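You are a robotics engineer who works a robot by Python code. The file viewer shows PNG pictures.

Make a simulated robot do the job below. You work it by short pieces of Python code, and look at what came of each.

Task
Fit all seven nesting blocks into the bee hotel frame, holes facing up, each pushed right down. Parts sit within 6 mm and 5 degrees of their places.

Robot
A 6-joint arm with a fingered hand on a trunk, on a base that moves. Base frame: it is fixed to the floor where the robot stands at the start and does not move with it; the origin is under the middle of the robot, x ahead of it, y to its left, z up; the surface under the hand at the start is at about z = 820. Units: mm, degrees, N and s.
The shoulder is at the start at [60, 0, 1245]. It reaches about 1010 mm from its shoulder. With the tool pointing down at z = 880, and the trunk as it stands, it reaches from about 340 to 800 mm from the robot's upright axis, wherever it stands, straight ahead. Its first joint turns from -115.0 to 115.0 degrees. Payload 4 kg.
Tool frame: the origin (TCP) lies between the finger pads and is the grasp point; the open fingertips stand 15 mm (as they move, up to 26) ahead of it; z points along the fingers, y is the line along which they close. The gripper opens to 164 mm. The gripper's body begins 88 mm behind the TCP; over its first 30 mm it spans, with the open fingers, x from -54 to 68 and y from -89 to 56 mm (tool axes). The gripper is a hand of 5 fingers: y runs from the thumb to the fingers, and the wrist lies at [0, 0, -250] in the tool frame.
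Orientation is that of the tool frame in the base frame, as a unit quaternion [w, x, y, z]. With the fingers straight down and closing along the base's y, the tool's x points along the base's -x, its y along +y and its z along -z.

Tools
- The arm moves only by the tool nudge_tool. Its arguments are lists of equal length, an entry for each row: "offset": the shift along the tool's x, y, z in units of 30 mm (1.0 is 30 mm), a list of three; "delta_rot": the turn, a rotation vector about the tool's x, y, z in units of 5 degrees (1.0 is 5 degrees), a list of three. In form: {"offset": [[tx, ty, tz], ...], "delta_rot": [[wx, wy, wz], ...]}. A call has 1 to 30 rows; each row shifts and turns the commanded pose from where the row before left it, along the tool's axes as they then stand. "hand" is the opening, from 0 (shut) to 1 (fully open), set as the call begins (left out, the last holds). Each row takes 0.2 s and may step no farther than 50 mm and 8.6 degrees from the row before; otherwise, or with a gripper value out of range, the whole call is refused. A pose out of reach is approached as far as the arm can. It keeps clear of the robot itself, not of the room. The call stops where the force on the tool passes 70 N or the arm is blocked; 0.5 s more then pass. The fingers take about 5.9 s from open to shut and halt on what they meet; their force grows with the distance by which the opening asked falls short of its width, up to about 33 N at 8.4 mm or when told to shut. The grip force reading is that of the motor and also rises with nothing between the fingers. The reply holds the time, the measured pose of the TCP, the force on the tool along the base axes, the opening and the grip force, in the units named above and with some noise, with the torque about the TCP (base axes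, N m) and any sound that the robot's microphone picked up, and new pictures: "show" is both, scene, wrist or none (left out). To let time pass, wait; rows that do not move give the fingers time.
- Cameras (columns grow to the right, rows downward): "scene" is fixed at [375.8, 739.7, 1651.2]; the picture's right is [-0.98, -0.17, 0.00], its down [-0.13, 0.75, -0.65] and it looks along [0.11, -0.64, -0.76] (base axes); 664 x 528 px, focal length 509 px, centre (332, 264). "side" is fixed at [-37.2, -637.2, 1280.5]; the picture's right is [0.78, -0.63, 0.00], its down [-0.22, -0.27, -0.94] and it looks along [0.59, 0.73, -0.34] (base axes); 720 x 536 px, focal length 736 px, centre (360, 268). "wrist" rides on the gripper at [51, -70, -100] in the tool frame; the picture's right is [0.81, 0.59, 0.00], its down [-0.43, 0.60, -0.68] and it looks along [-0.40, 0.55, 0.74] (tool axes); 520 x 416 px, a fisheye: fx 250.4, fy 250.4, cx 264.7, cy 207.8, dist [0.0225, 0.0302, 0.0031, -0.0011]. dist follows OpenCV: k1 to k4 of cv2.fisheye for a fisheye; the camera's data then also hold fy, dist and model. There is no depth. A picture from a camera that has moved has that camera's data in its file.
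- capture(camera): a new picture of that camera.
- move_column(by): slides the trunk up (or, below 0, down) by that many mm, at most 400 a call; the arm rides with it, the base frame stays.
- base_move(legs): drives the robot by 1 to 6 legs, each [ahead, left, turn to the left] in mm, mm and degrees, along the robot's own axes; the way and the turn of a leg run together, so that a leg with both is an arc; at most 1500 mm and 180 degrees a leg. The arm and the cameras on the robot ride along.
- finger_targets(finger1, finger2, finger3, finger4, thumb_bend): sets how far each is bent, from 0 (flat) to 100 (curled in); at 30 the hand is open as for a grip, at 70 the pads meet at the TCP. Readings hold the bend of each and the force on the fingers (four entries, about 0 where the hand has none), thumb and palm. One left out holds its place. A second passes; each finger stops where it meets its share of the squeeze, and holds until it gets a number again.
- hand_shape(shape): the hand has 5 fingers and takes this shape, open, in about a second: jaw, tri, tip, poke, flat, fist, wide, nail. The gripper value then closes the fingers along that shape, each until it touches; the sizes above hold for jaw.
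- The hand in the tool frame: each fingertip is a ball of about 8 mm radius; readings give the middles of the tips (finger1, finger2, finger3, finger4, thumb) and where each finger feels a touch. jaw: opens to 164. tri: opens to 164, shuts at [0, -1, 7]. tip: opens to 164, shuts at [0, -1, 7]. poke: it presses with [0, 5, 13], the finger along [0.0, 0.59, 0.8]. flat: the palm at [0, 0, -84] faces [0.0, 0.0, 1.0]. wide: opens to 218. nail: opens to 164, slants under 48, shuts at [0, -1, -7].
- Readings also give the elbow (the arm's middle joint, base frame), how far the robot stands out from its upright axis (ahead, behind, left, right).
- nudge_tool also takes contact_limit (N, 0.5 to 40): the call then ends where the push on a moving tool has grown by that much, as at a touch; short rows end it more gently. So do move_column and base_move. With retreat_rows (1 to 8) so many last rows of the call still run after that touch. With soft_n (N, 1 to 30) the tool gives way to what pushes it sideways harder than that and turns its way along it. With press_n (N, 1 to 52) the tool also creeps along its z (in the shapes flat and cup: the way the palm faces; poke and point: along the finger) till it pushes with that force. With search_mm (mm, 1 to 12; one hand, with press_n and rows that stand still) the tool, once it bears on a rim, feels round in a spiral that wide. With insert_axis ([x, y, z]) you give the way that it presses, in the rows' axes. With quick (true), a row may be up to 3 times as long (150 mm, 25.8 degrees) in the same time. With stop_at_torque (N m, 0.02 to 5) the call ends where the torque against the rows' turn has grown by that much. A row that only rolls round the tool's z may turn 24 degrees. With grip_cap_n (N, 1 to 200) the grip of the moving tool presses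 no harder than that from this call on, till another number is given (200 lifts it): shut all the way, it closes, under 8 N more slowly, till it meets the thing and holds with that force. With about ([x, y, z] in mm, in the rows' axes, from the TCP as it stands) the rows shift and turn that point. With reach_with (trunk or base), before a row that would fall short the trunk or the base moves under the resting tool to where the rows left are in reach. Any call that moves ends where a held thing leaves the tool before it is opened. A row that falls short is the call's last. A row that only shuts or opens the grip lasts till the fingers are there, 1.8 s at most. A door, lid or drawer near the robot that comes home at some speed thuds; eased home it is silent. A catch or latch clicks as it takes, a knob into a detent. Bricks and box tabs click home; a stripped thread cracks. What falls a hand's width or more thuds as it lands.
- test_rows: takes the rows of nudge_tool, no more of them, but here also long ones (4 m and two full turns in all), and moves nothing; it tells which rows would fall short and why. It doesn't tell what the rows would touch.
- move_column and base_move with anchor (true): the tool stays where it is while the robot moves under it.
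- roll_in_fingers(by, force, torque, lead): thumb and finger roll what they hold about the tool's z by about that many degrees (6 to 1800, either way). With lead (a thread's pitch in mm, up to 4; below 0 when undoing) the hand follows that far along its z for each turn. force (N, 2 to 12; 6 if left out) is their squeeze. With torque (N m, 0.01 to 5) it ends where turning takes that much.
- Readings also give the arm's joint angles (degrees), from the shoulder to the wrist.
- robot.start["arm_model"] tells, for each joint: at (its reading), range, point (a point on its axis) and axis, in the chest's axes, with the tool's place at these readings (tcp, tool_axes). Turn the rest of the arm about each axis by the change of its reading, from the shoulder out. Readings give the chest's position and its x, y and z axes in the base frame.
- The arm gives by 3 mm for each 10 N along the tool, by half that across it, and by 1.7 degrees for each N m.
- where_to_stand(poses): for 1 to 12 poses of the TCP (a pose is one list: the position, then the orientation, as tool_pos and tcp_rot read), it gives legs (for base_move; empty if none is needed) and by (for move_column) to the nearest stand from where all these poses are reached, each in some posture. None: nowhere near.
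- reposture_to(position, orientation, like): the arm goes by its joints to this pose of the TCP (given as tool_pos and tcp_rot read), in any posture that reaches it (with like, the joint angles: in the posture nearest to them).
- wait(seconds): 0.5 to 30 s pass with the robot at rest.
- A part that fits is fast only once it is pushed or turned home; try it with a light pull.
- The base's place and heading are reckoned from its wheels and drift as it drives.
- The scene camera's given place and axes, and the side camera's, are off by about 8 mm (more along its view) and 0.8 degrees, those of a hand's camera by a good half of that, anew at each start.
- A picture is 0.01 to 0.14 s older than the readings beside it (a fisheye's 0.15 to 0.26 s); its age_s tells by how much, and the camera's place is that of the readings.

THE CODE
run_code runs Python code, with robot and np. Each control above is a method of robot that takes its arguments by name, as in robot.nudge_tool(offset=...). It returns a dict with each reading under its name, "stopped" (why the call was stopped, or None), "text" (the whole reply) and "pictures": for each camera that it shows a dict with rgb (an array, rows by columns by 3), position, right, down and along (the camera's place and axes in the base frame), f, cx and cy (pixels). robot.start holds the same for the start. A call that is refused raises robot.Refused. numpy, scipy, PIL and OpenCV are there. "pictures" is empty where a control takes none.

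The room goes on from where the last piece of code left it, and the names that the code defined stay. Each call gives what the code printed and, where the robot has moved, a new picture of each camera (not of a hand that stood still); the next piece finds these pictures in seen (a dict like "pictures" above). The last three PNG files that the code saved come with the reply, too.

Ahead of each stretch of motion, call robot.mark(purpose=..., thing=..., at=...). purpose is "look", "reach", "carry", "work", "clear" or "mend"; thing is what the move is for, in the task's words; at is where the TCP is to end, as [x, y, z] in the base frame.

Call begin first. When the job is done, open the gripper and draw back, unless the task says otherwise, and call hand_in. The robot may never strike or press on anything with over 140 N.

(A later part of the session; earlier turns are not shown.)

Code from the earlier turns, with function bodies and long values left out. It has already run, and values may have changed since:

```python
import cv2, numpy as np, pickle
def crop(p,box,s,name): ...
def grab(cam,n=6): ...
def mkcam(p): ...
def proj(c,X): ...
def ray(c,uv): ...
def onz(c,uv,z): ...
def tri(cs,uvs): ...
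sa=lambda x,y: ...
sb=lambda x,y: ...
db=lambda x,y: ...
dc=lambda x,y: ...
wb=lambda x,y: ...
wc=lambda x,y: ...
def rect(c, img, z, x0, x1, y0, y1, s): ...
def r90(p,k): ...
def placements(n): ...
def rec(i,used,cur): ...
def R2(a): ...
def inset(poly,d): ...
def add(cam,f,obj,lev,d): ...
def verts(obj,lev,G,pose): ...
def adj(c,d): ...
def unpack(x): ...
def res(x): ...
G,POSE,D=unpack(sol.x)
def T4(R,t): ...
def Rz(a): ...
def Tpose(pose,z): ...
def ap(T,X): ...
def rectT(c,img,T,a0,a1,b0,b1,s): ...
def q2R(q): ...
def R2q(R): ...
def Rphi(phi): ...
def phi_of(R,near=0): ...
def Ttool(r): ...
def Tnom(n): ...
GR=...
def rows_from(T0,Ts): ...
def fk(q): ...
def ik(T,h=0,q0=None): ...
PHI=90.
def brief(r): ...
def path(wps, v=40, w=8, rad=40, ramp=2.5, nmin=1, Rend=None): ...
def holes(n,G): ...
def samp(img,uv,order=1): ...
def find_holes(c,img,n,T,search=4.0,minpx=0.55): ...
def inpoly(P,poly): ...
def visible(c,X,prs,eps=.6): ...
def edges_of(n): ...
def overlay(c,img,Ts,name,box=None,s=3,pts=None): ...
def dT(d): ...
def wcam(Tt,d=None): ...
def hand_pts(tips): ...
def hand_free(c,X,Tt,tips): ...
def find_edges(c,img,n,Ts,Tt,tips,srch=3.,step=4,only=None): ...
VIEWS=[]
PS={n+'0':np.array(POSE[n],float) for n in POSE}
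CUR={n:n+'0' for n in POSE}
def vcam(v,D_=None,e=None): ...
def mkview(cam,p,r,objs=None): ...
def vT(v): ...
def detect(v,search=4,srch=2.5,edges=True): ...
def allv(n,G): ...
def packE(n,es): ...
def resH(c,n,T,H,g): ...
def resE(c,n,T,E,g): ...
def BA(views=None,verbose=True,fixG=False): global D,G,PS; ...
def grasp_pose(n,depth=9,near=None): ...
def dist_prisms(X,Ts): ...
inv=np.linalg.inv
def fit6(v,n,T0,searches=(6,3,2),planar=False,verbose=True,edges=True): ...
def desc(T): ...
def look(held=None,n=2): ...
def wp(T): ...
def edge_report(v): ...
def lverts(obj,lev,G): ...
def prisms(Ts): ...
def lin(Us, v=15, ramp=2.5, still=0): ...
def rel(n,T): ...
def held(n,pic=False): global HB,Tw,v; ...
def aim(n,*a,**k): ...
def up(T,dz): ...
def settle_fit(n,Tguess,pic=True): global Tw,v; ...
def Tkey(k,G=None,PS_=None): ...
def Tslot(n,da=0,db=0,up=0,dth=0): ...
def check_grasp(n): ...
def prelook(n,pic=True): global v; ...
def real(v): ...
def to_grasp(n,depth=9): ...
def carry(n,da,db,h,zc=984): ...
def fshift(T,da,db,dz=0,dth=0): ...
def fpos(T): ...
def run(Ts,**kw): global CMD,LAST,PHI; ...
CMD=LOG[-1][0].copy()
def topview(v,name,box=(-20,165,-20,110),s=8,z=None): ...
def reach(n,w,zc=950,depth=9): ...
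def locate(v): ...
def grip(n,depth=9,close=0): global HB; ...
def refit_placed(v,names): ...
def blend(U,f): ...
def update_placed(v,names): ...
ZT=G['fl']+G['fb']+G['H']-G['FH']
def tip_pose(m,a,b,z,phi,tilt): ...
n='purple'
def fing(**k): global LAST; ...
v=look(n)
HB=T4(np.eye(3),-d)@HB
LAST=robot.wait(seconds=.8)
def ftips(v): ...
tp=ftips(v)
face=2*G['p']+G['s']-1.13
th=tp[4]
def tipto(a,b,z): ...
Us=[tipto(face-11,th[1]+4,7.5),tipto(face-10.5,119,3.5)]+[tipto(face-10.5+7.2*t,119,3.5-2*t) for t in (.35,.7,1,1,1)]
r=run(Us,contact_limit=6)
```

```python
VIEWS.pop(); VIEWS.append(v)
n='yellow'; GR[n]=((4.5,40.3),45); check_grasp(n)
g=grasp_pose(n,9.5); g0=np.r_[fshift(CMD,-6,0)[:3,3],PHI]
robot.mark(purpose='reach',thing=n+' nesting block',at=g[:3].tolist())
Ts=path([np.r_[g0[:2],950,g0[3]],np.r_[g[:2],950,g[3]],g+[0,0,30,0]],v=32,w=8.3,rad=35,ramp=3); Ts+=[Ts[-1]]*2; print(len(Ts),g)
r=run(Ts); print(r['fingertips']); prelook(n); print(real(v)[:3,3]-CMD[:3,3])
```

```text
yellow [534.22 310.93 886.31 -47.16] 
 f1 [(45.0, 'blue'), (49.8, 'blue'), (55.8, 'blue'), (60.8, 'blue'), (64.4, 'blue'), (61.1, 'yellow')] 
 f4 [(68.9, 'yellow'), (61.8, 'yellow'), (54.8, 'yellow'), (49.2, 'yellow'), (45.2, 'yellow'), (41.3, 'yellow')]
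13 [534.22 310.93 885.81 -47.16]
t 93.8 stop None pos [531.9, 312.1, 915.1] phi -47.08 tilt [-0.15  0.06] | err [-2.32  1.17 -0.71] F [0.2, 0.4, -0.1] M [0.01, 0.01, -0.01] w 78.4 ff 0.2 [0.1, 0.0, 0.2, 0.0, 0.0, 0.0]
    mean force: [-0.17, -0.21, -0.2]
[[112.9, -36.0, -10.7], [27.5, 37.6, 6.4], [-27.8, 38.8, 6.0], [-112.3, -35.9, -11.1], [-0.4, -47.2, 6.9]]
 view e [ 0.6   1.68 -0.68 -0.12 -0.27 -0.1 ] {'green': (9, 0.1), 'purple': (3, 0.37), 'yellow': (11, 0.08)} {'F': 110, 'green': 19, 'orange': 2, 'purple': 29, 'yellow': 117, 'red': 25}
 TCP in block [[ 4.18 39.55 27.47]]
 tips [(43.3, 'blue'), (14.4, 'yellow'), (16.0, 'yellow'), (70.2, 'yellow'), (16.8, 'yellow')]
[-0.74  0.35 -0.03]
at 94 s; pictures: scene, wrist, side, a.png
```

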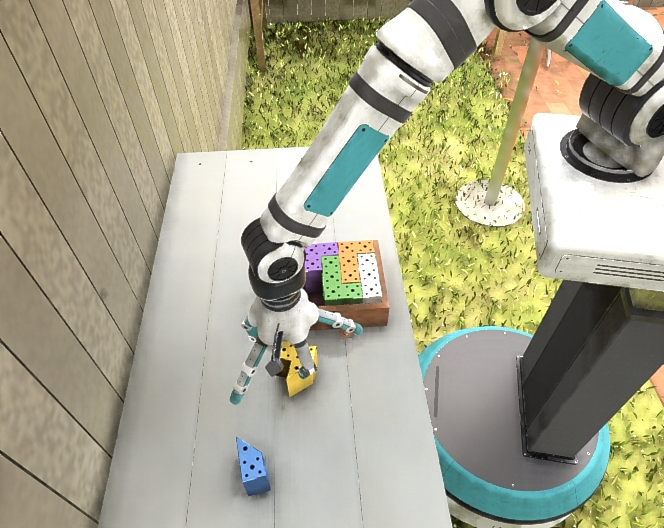

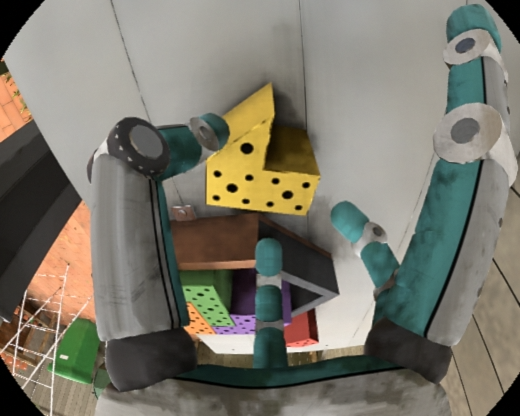

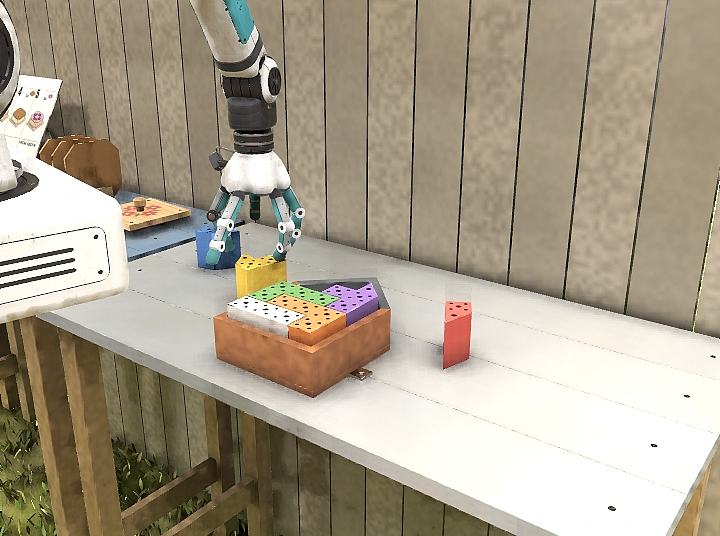

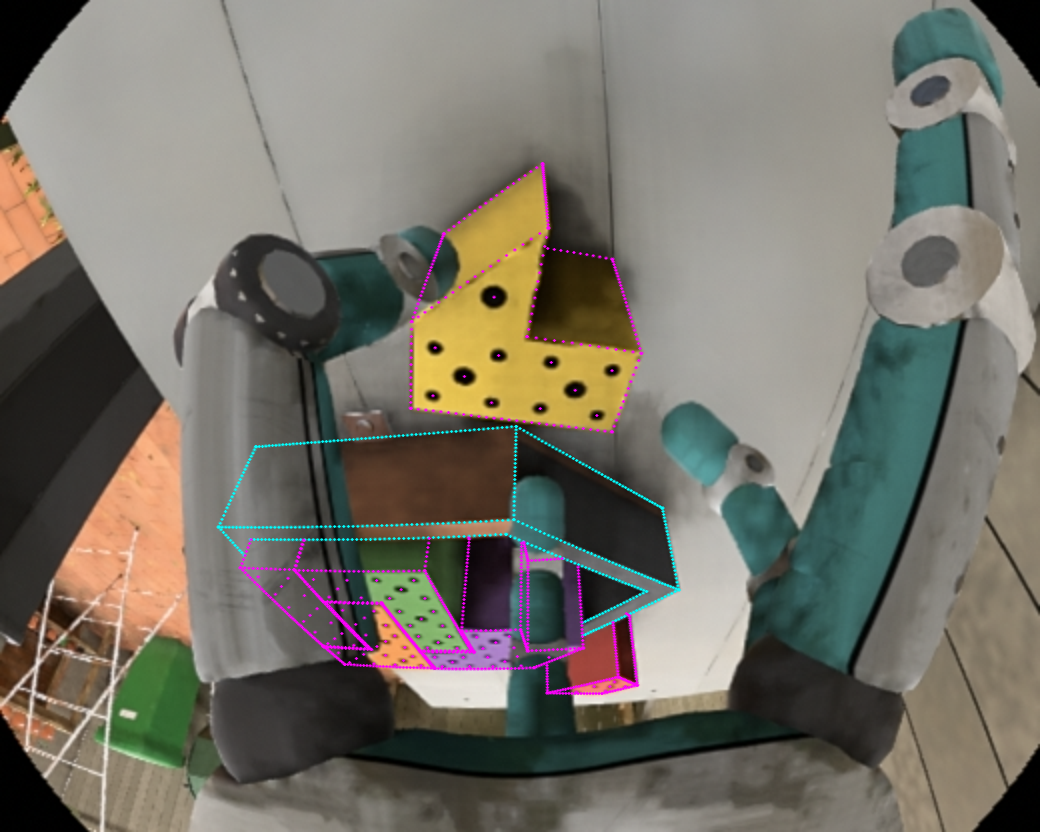

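```python
ok=grip(n,9.5); print(ap(inv(HB),LAST['fingertips']))
if ok and LAST['finger forces'][4]>9 and min(LAST['finger forces'][1:3])>3: carry(n,-1,2.5,76,986)
```

```text
[  0.74  -0.35 -29.97]
t 95.1 stop None pos [534.7, 310.4, 884.6] phi -47.18 tilt [-0.15  0.06] | err [-0.27 -0.18 -1.24] F [-0.1, 0.0, 0.5] M [-0.02, 0.06, -0.02] w 78.4 ff 0.1 [0.1, 0.1, 0.0, 0.0, 0.0, 0.1]
t 96.8 stop None pos [534.9, 311.9, 885.3] phi -47.18 tilt [-0.15  0.06] | err [-0.07  1.32 -0.54] F [0.0, -0.6, -0.1] M [0.04, 0.0, 0.01] w 59.5 ff 15.4 [0.0, 7.8, 7.9, 0.0, 13.0, 0.1]
    mean force: [-0.29, 0.15, 0.03]
    touch: [-, [17.5, 25.5, 6.0], [-18.5, 25.6, 6.1], -, [0.2, -31.3, 6.2]]
[[104.1, -34.1, -3.4], [21.8, 30.0, 5.9], [-21.4, 29.8, 6.1], [-103.0, -34.3, -2.7], [0.3, -35.4, 5.7]] [14.0, 56.0, 56.0, 14.0, 56.0]
 fit wrist yellow 11 holes rms 0.06 edges 94 0.47
 view e [-0.53  2.24  0.2  -0.07 -0.06  0.02] {'green': (1, 0.26)} {'F': 77, 'green': 7, 'purple': 19, 'red': 11}
 in hand pos [-25.3  -30.96  -2.93] yaw 135.74 tilt [-0.19 -0.08]
yellow: top da -134.16 db 36.13 up -10.04 yaw 73.54 tilt [ 0.03 -0.06] bottom [-134.19   36.21]
pos [ 1.43  2.37 -0.2 ] yaw -0.79 tilt [ 0.05 -0.05]
[[-94.87  88.06   0.04]
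 [  8.82  76.5   -9.07]
 [ 39.62  46.21  -9.12]
 [ 53.32 -56.62   0.04]
 [-21.42  14.66  -8.71]]
16 [ 541.37  158.94  971.11 -120.74]
t 100.2 stop None pos [540.3, 159.5, 971.3] phi -120.60 tilt [-0.25 -0.05] | err [-1.07  0.56  0.19] F [-0.2, -0.7, -1.5] M [0.0, -0.03, -0.01] w 58.9 ff 15.1 [0.0, 9.7, 9.2, 0.0, 12.6, 0.0]
    mean force: [0.03, -0.18, -1.79]
    touch: [-, [17.7, 26.8, 4.9], [-17.1, 27.2, 5.7], -, [0.2, -31.1, 5.4]]
[[88.6, -28.7, 4.5], [21.2, 31.6, 7.0], [-21.2, 31.5, 6.3], [-89.1, -28.8, 5.1], [0.3, -35.4, 5.7]]
 fit wrist yellow 11 holes rms 0.07 edges 103 0.40
 view e [ 2.67 -0.14  0.14  0.17 -0.02 -0.16] {'orange': (6, 0.15), 'white': (4, 0.14), 'purple': (1, 1.28)} {'F': 164, 'green': 3, 'orange': 6, 'white': 16, 'purple': 45}
 in hand pos [-25.38 -30.64  -2.75] yaw 135.87 tilt [-0.9   0.24]
yellow: top da 0.15 db 3.22 up 75.83 yaw 0.16 tilt [-0.31 -0.66] bottom [0.52 4.  ]
at 100 s; pictures: scene, wrist, side, a.png
```

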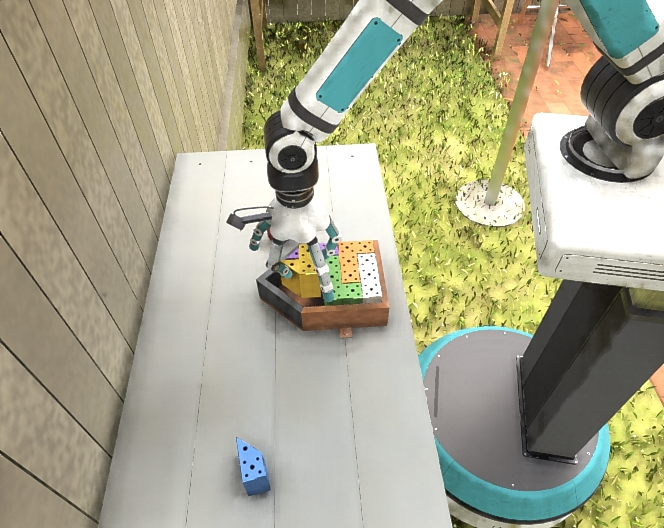

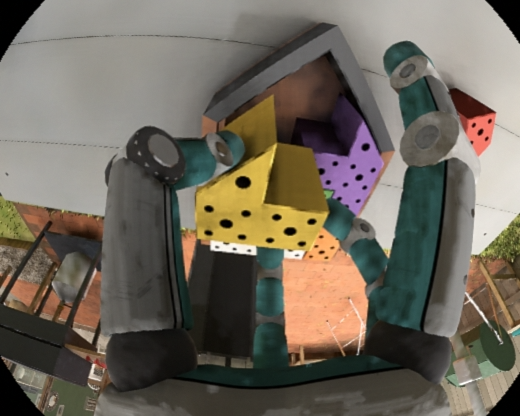

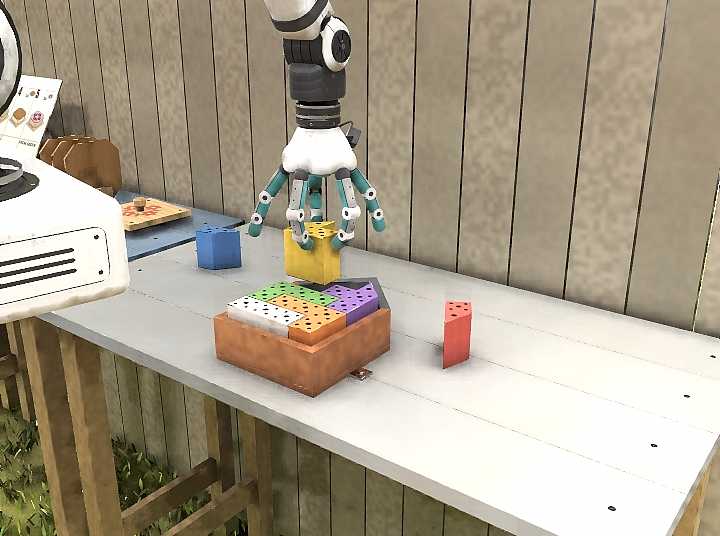

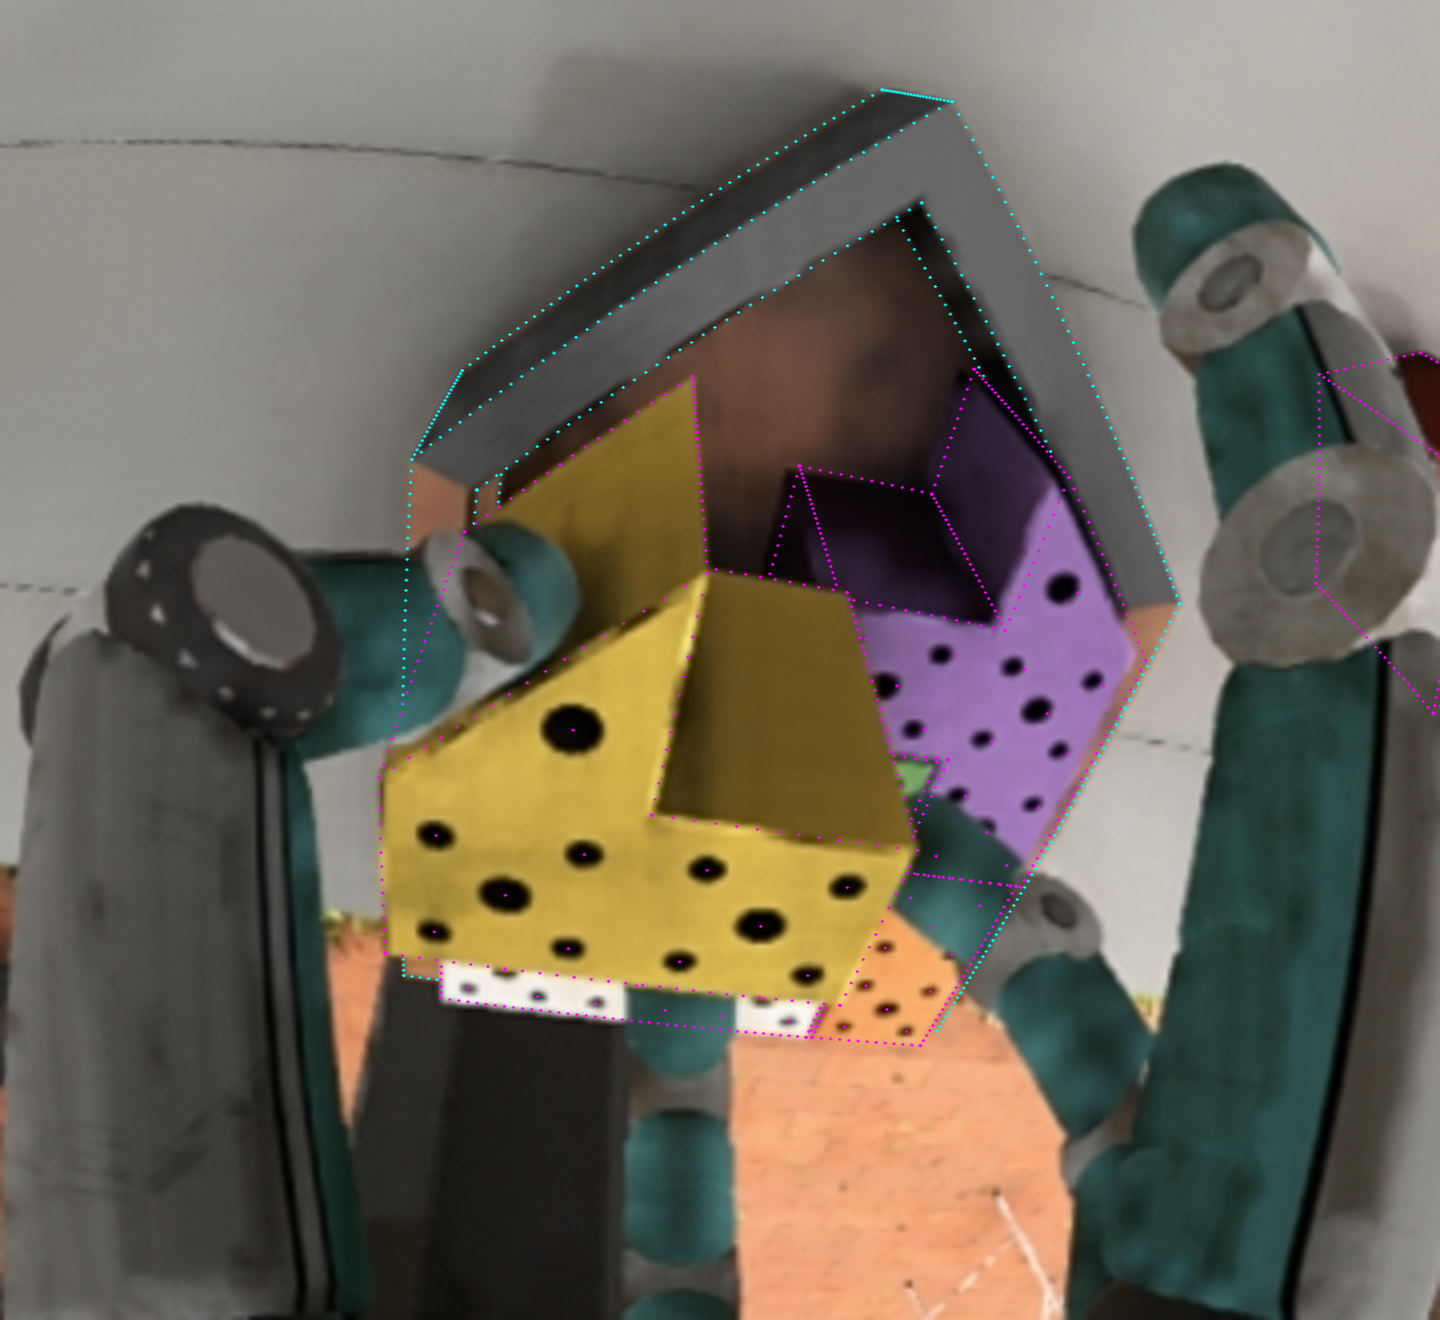

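```python
hs=find_holes(vcam(v),v['img'],'purple',Tkey(CUR['purple']),5); print([(h[0],h[2]) for h in hs])
update_placed(v,['purple'])
held(n,True)
for cam in ('scene','side'):
    vv=mkview(cam,grab(cam,2),LAST,v['objs'])
    for k in ('white','orange','green','purple'):
        T=fit6(vv,k,Tkey(CUR[k]),searches=(4,2.5),planar=True,edges=False,verbose=False)
        if T is not None: print(cam,rel(k,T)[:50])
```

```text
[(0, array([ 2.78, -0.33])), (1, array([ 2.51, -0.09])), (2, array([ 2.54, -0.68])), (3, array([ 3.01, -0.64])), (4, array([ 3.06, -0.04])), (8, array([ 2.08, -0.69])), (12, array([2.56, 0.48])), (13, array([3.09, 0.45])), (15, array([ 3.59, -0.05]))]
  now purple: top da -1.55 db -1.63 up -0.00 yaw 1.62 
 fit wrist yellow 11 holes rms 0.07 edges 103 0.40
 view e [ 2.61 -0.16  0.12  0.15  0.01 -0.18] {'orange': (6, 0.13), 'white': (4, 0.15), 'purple': (9, 0.05)} {'F': 180, 'green': 3, 'orange': 6, 'white': 16, 'purple': 70}
 in hand pos [-25.38 -30.64  -2.75] yaw 135.87 tilt [-0.91  0.24]
yellow: top da 0.10 db 3.20 up 75.85 yaw 0.18 tilt [-0.34 -0.67] bottom [0.51 3.99]
scene white: top da -0.88 db -0.87 up 0.00 yaw -0.01 til
scene orange: top da -0.44 db -0.75 up -0.00 yaw -0.01 t
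scene green: top da -1.00 db -1.76 up 0.00 yaw 0.01 tilt
purple too few holes 1
side white: top da -1.18 db -0.45 up -0.00 yaw 0.21 til
side orange: top da -0.49 db -0.71 up 0.00 yaw 0.01 til
side green: top da -1.00 db -1.87 up -0.00 yaw 0.06 til
side purple: top da -1.73 db -1.57 up -0.00 yaw 1.51 ti
at 100 s; pictures: a.png
```

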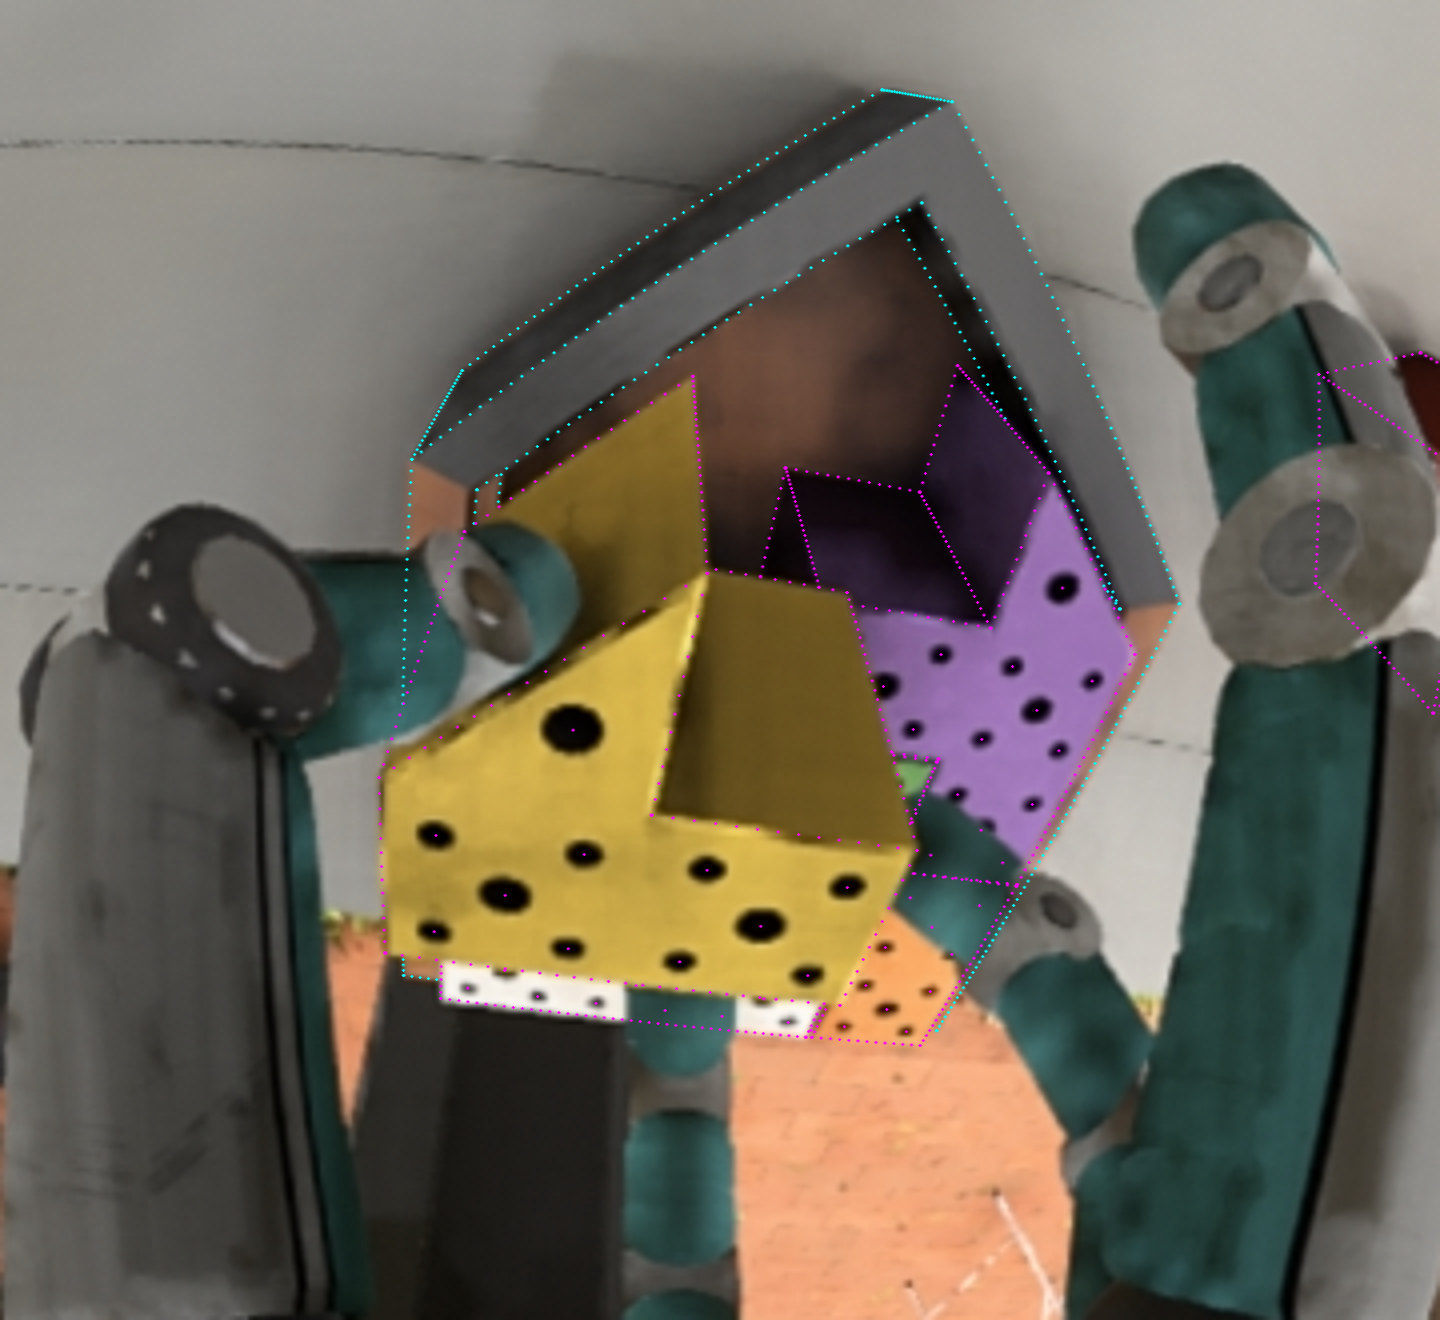

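```python
def update_fixed(names):
    vs=[mkview(cam,grab(cam,2),LAST,v['objs']) for cam in ('scene','side')]
    for k in names:
        Ts=[fit6(vv,k,Tkey(CUR[k]),searches=(4,2.5),planar=True,edges=False,verbose=False) for vv in vs]; Ts=[T for T in Ts if T is not None]
        if Ts:
            key=k+'_%dx'%len(PS); PS[key]=np.mean([[T[0,3],T[1,3],np.arctan2(T[1,0],T[0,0])] for T in Ts],0); CUR[k]=key; print('  now',rel(k,Tkey(key))[:48])
update_fixed(['green','orange'])
r=run([aim(n,-2.2,1,74),aim(n,-3,0,70.5),aim(n,-3,-.3,66),aim(n,-2.4,-.6,61.5),aim(n,-1,-.8,58),aim(n,.4,-.8,56)]+[aim(n,1.5,-.8,55)]*3,contact_limit=4); held(n,True); update_placed(v,['purple'])
```

```text
now green: top da -1.00 db -1.82 up 0.00 yaw 0.04 ti
  now orange: top da -0.46 db -0.73 up 0.00 yaw -0.00 
t 102.2 stop None pos [538.7, 156.6, 949.4] phi -120.96 tilt [-0.88  0.24] | err [ 0.94 -0.02 -0.71] F [0.3, 0.5, -2.2] M [0.02, -0.06, -0.02] w 58.4 ff 15.6 [0.0, 9.5, 9.8, 0.1, 12.5, 0.0]
    mean force: [-0.22, -0.04, -0.97]
    touch: [-, [18.0, 27.0, 6.6], [-17.4, 26.3, 5.7], -, [-0.1, -30.7, 5.5]]
 fit wrist yellow 11 holes rms 0.08 edges 90 0.55
 view e [ 0.65 -0.03 -0.58  0.16 -0.07 -0.09] {'orange': (6, 0.19), 'white': (9, 0.14), 'purple': (7, 1.21)} {'F': 159, 'green': 8, 'orange': 18, 'white': 40, 'purple': 44, 'red': 14}
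 in hand pos [-25.31 -30.63  -3.05] yaw 135.79 tilt [-0.49  0.25]
yellow: top da 1.30 db -0.37 up 55.01 yaw -0.18 tilt [0.44 0.21] bottom [ 0.77 -0.62]
  now purple: top da -0.30 db -1.43 up -0.00 yaw -0.09
at 102 s; pictures: scene, wrist, side, a.png
```

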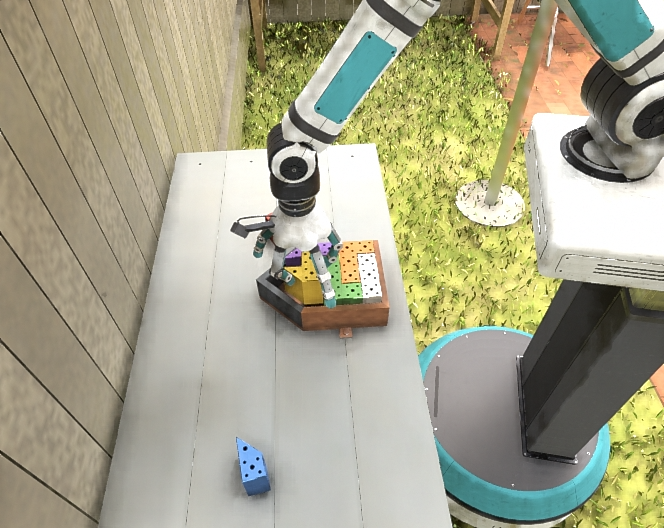

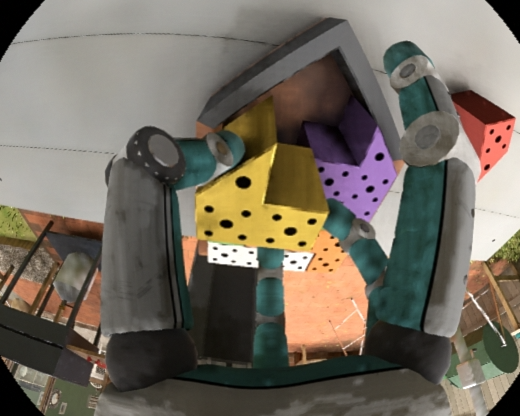

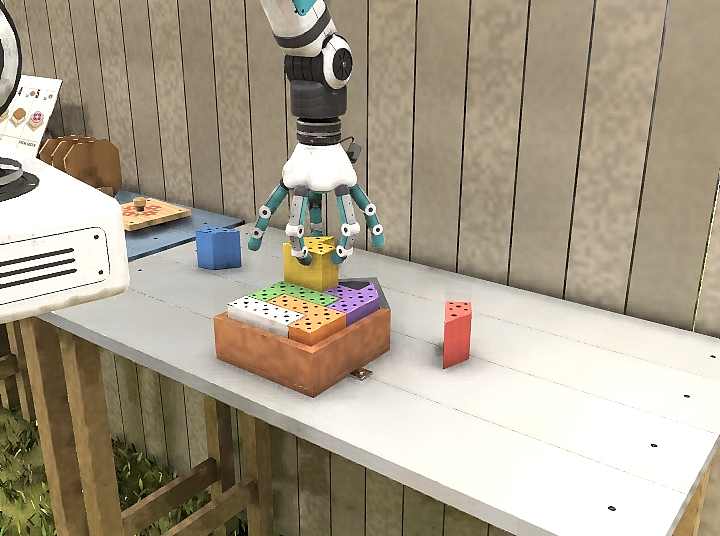

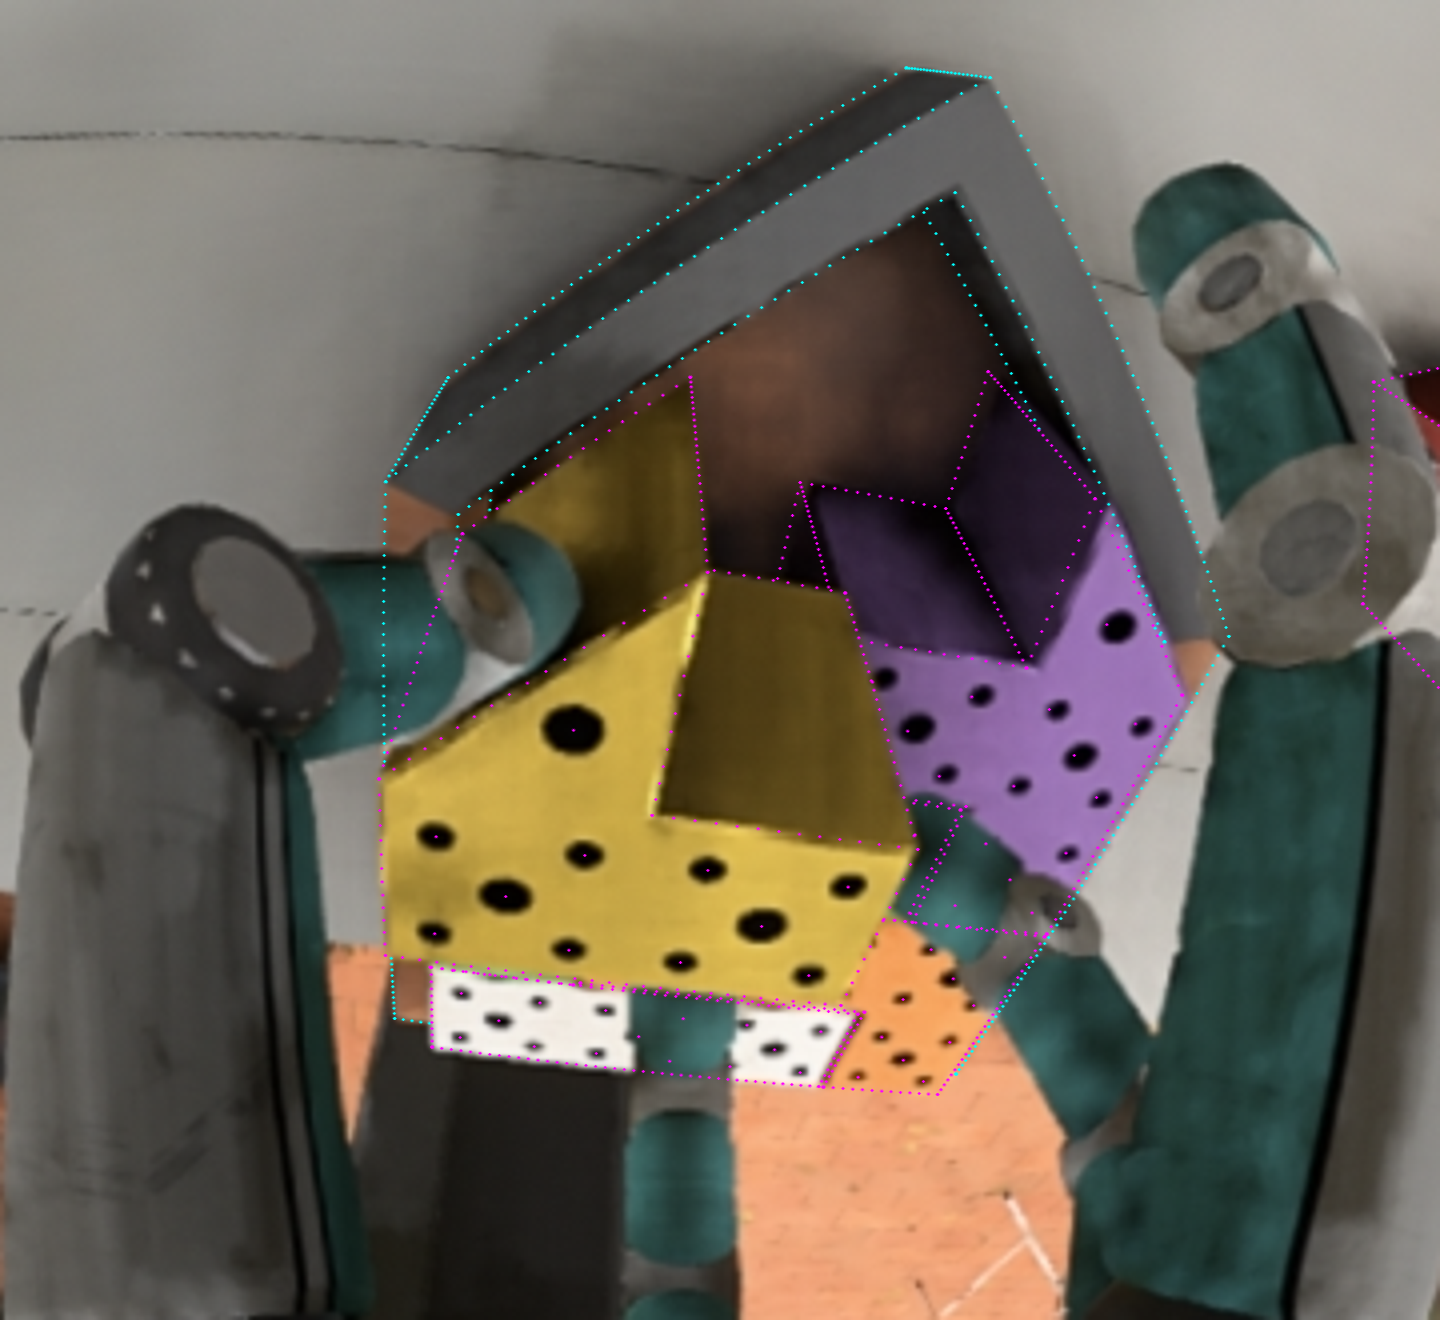

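```python
held(n)
r=run(lin([aim(n,2.2,-1.2,47),aim(n,2,-1.5,42),aim(n,-.7,-2.4,20.5)],v=5,ramp=2,still=2),contact_limit=5); held(n); update_placed(v,['purple']); held(n)
if not r['stopped']:
    r=run([CMD],hand=66/164); print(r['fingertips'])
    settle_fit(n,Tslot(n)); update_placed(v,['purple']); print(ftips(v))
```

```text
fit wrist yellow 11 holes rms 0.08 edges 91 0.49
 view e [ 0.72 -0.14 -0.59  0.11 -0.04 -0.08] {'orange': (6, 0.14), 'white': (9, 0.13), 'purple': (9, 0.08)} {'F': 146, 'green': 8, 'orange': 19, 'white': 40, 'purple': 72, 'red': 14}
 in hand pos [-25.31 -30.63  -3.06] yaw 135.80 tilt [-0.49  0.26]
yellow: top da 1.26 db -0.24 up 55.03 yaw -0.21 tilt [0.39 0.23] bottom [ 0.8  -0.51]
t 104.4 stop None pos [535.5, 158.7, 916.6] phi -120.38 tilt [-0.31 -0.27] | err [0.27 0.66 0.95] F [-0.2, 0.6, -0.9] M [-0.01, -0.04, -0.02] w 58.4 ff 14.7 [0.0, 10.0, 10.6, 0.0, 12.2, 0.1]
    mean force: [-0.03, 0.45, -1.38]
    touch: [-, [17.0, 27.0, 5.9], [-16.9, 27.4, 5.9], -, [-0.5, -30.6, 6.0]]
 fit wrist yellow 11 holes rms 0.10 edges 86 0.59
 view e [ 1.26 -0.06  1.19  0.13 -0.11  0.02] {'green': (10, 0.13), 'orange': (11, 0.13), 'white': (8, 0.14), 'purple': (2, 1.05)} {'F': 105, 'green': 21, 'orange': 33, 'white': 32, 'purple': 61, 'red': 9}
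 in hand pos [-25.27 -30.54  -2.57] yaw 135.93 tilt [-0.87 -0.06]
yellow: top da -0.98 db -2.72 up 20.11 yaw 0.15 tilt [-0.67 -0.23] bottom [-0.19 -2.45]
  now purple: top da 1.04 db -1.45 up 0.00 yaw 0.40 ti
 fit wrist yellow 11 holes rms 0.10 edges 86 0.59
 view e [ 1.22 -0.05  1.11  0.14 -0.05  0.02] {'green': (10, 0.12), 'orange': (11, 0.11), 'white': (8, 0.14), 'purple': (2, 0.1)} {'F': 104, 'green': 21, 'orange': 34, 'white': 32, 'purple': 53, 'red': 8}
 in hand pos [-25.27 -30.54  -2.57] yaw 135.93 tilt [-0.87 -0.06]
yellow: top da -1.00 db -2.76 up 20.19 yaw 0.16 tilt [-0.7  -0.28] bottom [-0.17 -2.42]
t 105.8 stop None pos [535.5, 158.6, 917.1] phi -120.38 tilt [-0.31 -0.27] | err [0.27 0.56 1.45] F [-0.2, -0.7, -0.1] M [0.01, 0.02, 0.02] w 65.5 ff 0.1 [0.0, 0.0, 0.0, 0.1, 0.0, 0.0]
    mean force: [-0.09, 0.05, -0.03]
[[109.3, -36.1, -8.4], [23.8, 33.4, 6.7], [-23.8, 32.7, 7.3], [-112.4, -37.2, -9.9], [0.4, -41.3, 5.9]]
 view e [ 1.23 -0.22  1.12  0.13 -0.08 -0.01] {'green': (15, 0.09), 'orange': (14, 0.11), 'white': (8, 0.11), 'purple': (5, 0.16)} {'F': 121, 'green': 58, 'orange': 37, 'white': 34, 'purple': 71}
 fit wrist yellow 11 holes rms 0.07 edges 96 0.52
yellow: top da 1.69 db 2.59 up 0.04 yaw -0.73 tilt [ 0.11 -0.22] bottom [1.56 2.85]
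 fit scene yellow 8 holes rms 0.06 edges 13 0.46
    yellow: top da 4.55 db 2.76 up -3.30 yaw -0.85 tilt [-0.65 -0.2 ] bottom [5.32 3.  ]
 fit side yellow 5 holes rms 0.04 edges 15 0.98
    yellow: top da 1.61 db 2.87 up -0.30 yaw -0.76 tilt [-0.7  -0.67] bottom [2.43 3.66]
  now purple: top da 1.05 db -1.56 up 0.00 yaw 0.16 ti
[[ 88.22 241.47  25.63]
 [ 79.05 131.58  11.16]
 [ 45.55  97.76  10.74]
 [-66.26  82.46  27.96]
 [  8.99 166.5   11.71]]
at 106 s; pictures: scene, wrist, side, a.png
```

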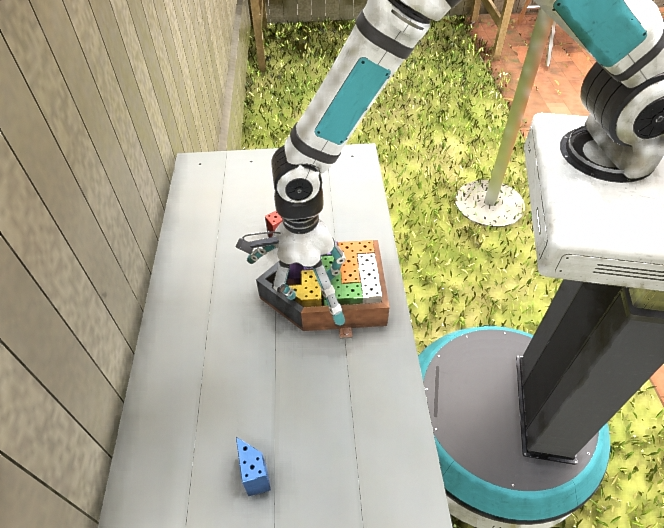

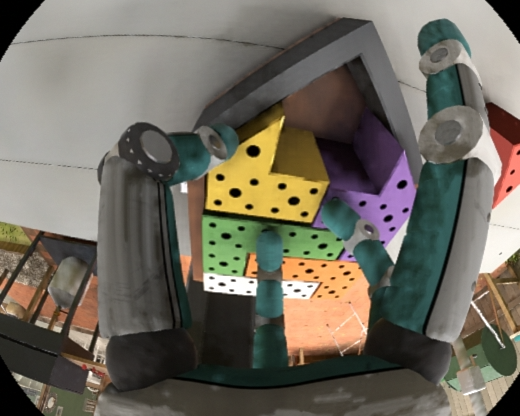

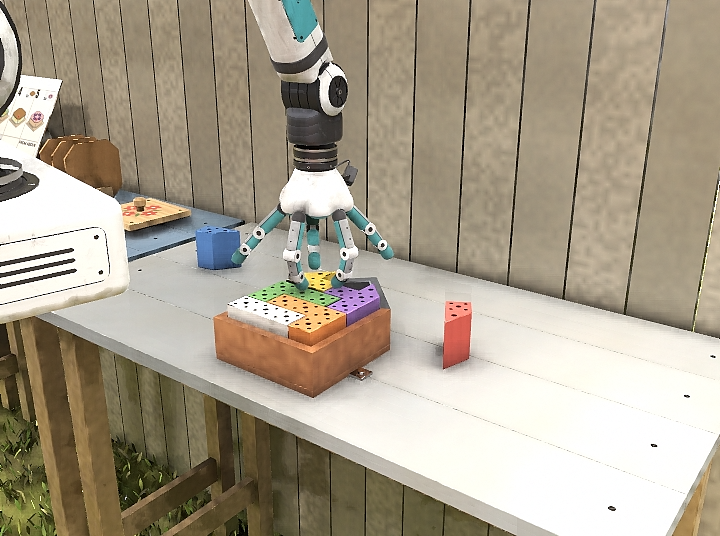

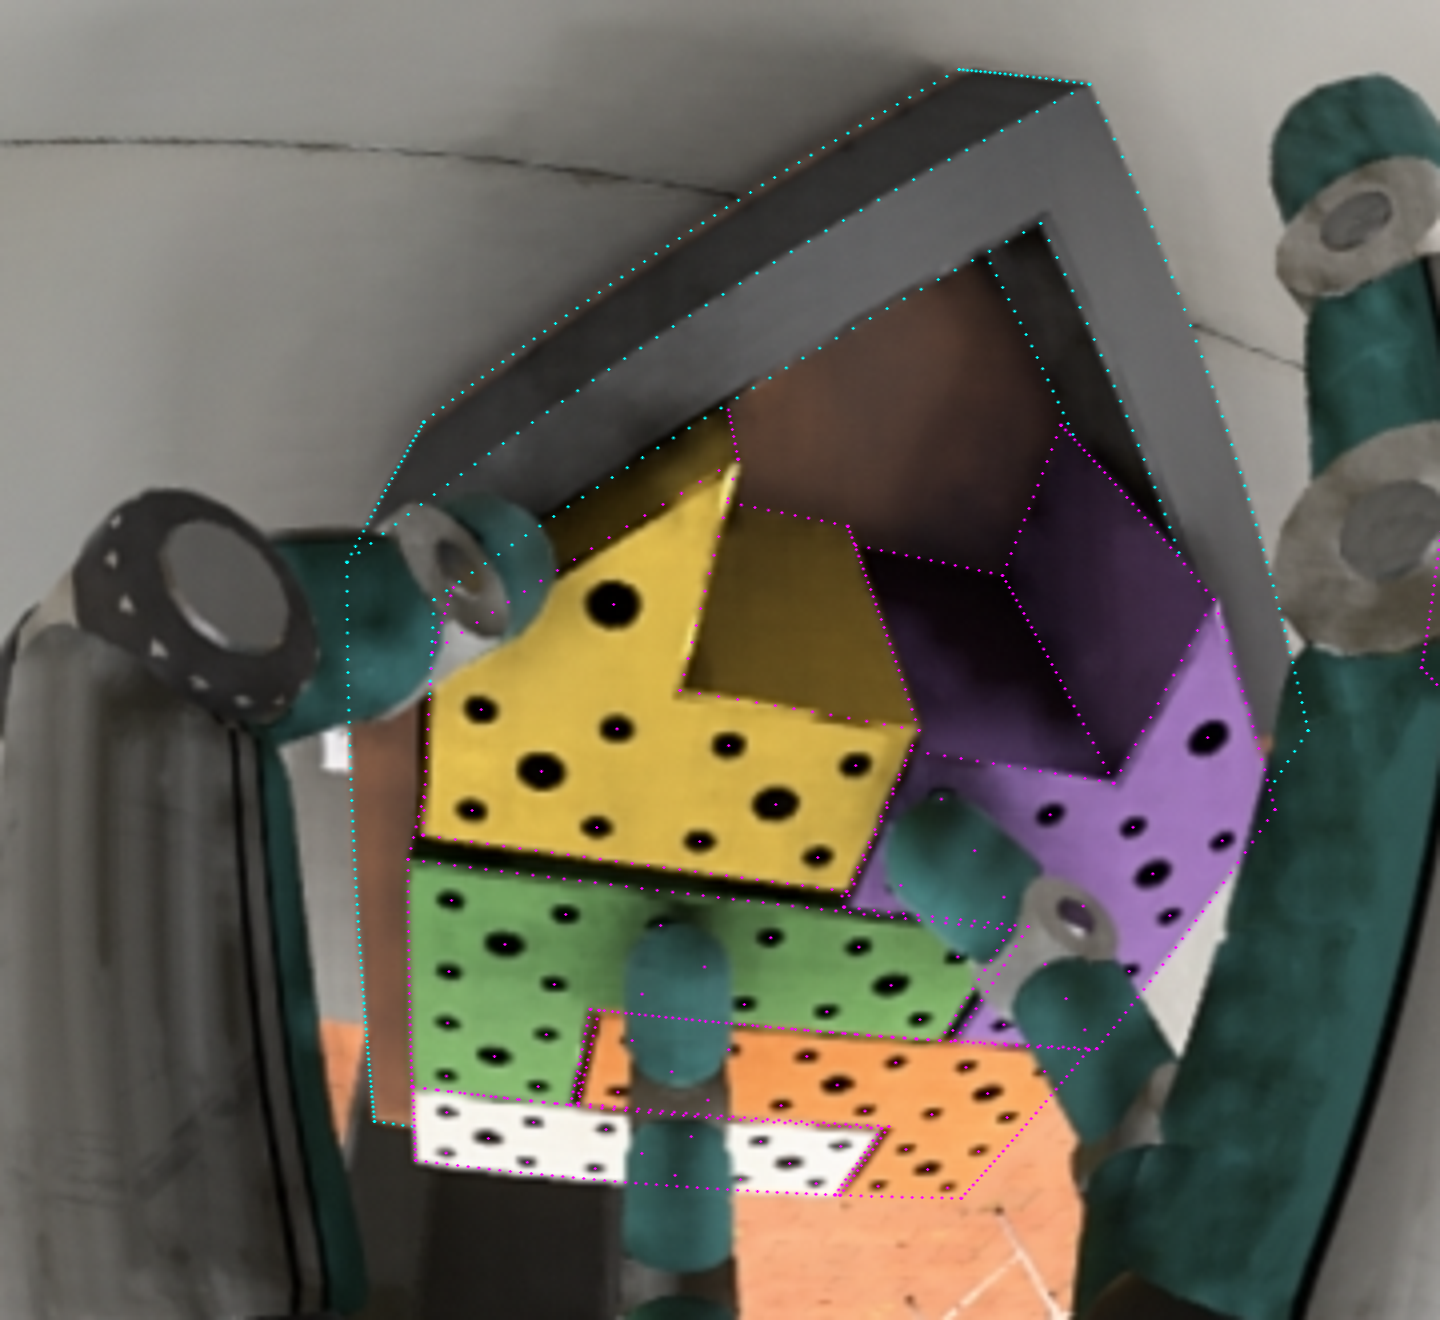

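```python
VIEWS.append(v)
th=ftips(v)[2]
Us=[tipto(46.3,110,13),tipto(47.8,132,14),tipto(49,150,13),tipto(49.5,157.5,9),tipto(49.5,158,3)]
robot.mark(purpose='work',thing='yellow nesting block',at=tipto(40.3,146.3,1)[:3,3].tolist())
r=run(Us)
r=run([tipto(49.5-9.2*t,158-11.7*t,2.5-1.5*t) for t in (.25,.5,.75,1,1,1)],contact_limit=6)
settle_fit(n,Tslot(n,-.5,-1.5)); update_placed(v,['purple','green']); print(ftips(v))
```

```text
t 107.2 stop None pos [594.3, 168.7, 907.3] phi -120.38 tilt [-0.31 -0.27] | err [-0.42  0.41 -0.61] F [-0.1, -0.6, 0.7] M [-0.01, 0.0, 0.01] w 65.6 ff 0.1 [0.0, 0.0, 0.1, 0.1, 0.0, 0.0]
Traceback (most recent call last):
  File "code55", line 7, in <module>
    r=run([tipto(49.5-9.2*t,158-11.7*t,2.5-1.5*t) for t in (.25,.5,.75,1,1,1)],contact_limit=6)
  File "code30", line 5, in run
    r=robot.nudge_tool(offset=off,delta_rot=rot,**kw); LAST=r; LOG.append((Ts[-1],r))
Refused: row 1 steps farther than a row can; nothing moved
at 107 s; pictures: scene, wrist, side
```

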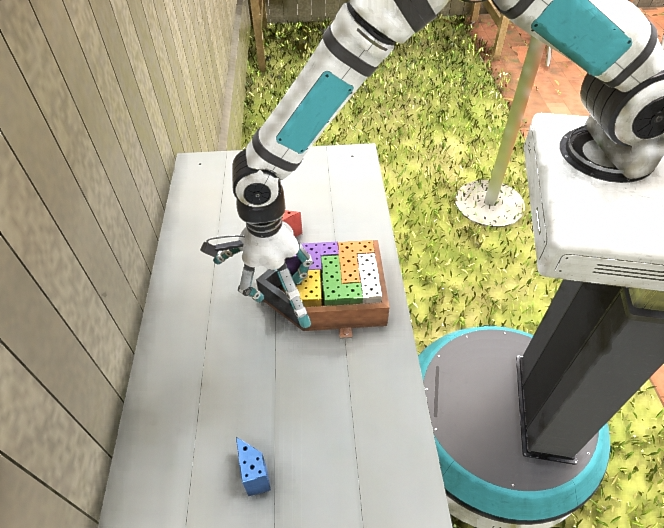

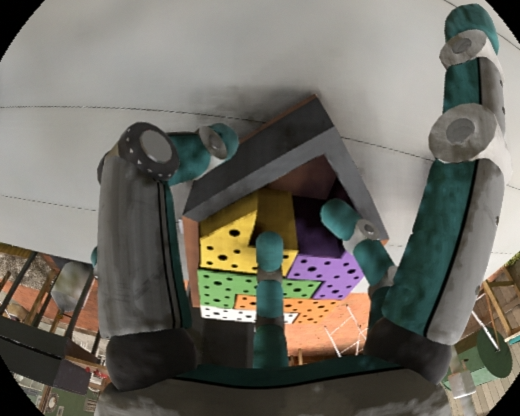

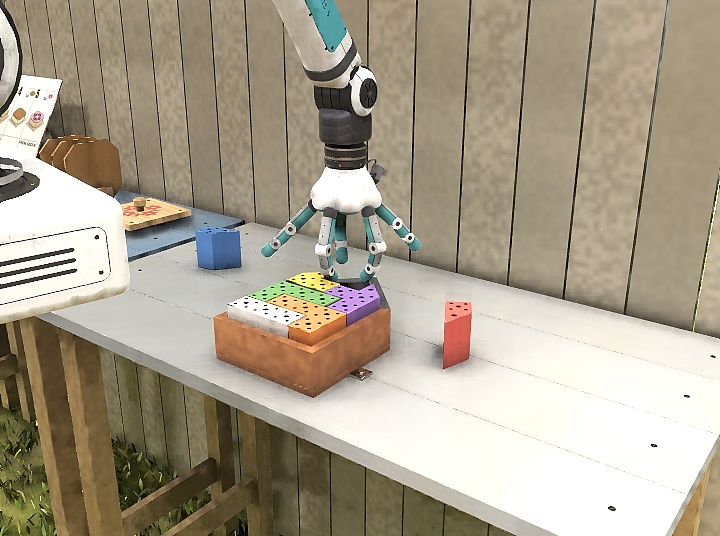

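```python
th=np.array([49.5,158,3])
Us=[tipto(49.5-9.2*t,158-11.7*t,2.5-1.5*t) for t in (.25,.5,.75,1,1,1)]; print(Us[-1][:3,3]-CMD[:3,3])
r=run(Us,contact_limit=6)
settle_fit(n,Tslot(n,-.5,-1.5)); update_placed(v,['purple','green']); print(ftips(v))
```

```text
[-13.53   6.21  -2.  ]
t 108.9 stop None pos [583.0, 175.4, 908.0] phi -120.38 tilt [-0.39 -0.13] | err [1.8  0.9  2.09] F [3.8, -0.2, 2.7] M [-0.06, 0.1, 0.08] w 65.7 ff 0.1 [0.0, 0.1, 4.1, 0.1, 0.0, 0.0]
    mean force: [2.69, -0.61, 1.79]
    touch: [-, -, [-28.0, 37.4, 8.0], -, -]
 view e [ 0.77  1.12  1.14 -0.05 -0.01 -0.04] {'green': (15, 0.09), 'orange': (13, 0.11), 'white': (2, 0.09), 'purple': (9, 0.11)} {'F': 125, 'green': 46, 'orange': 36, 'white': 23, 'purple': 70}
 fit wrist yellow 6 holes rms 0.15 edges 72 0.34
yellow: top da -0.71 db -2.69 up 0.22 yaw 0.15 tilt [ 0.09 -0.19] bottom [-0.81 -2.46]
 fit scene yellow 6 holes rms 0.06 edges 13 0.54
    yellow: top da -0.29 db -2.83 up -0.38 yaw 0.12 tilt [ 0.06 -0.89] bottom [-0.36 -1.78]
 fit side yellow 8 holes rms 0.06 edges 20 0.69
    yellow: top da -1.00 db -2.60 up -0.10 yaw 0.13 tilt [-0.19 -0.09] bottom [-0.78 -2.5 ]
  now purple: top da 0.96 db -1.54 up -0.00 yaw -0.01 
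  now green: top da -0.94 db -1.89 up -0.00 yaw -0.02 
[[ 85.61 294.51  18.51]
 [ 74.47 180.43   2.09]
 [ 41.67 147.75   3.31]
 [-71.1  130.7   19.61]
 [  4.39 215.32   2.53]]
at 109 s; pictures: scene, wrist, side, a.png
```

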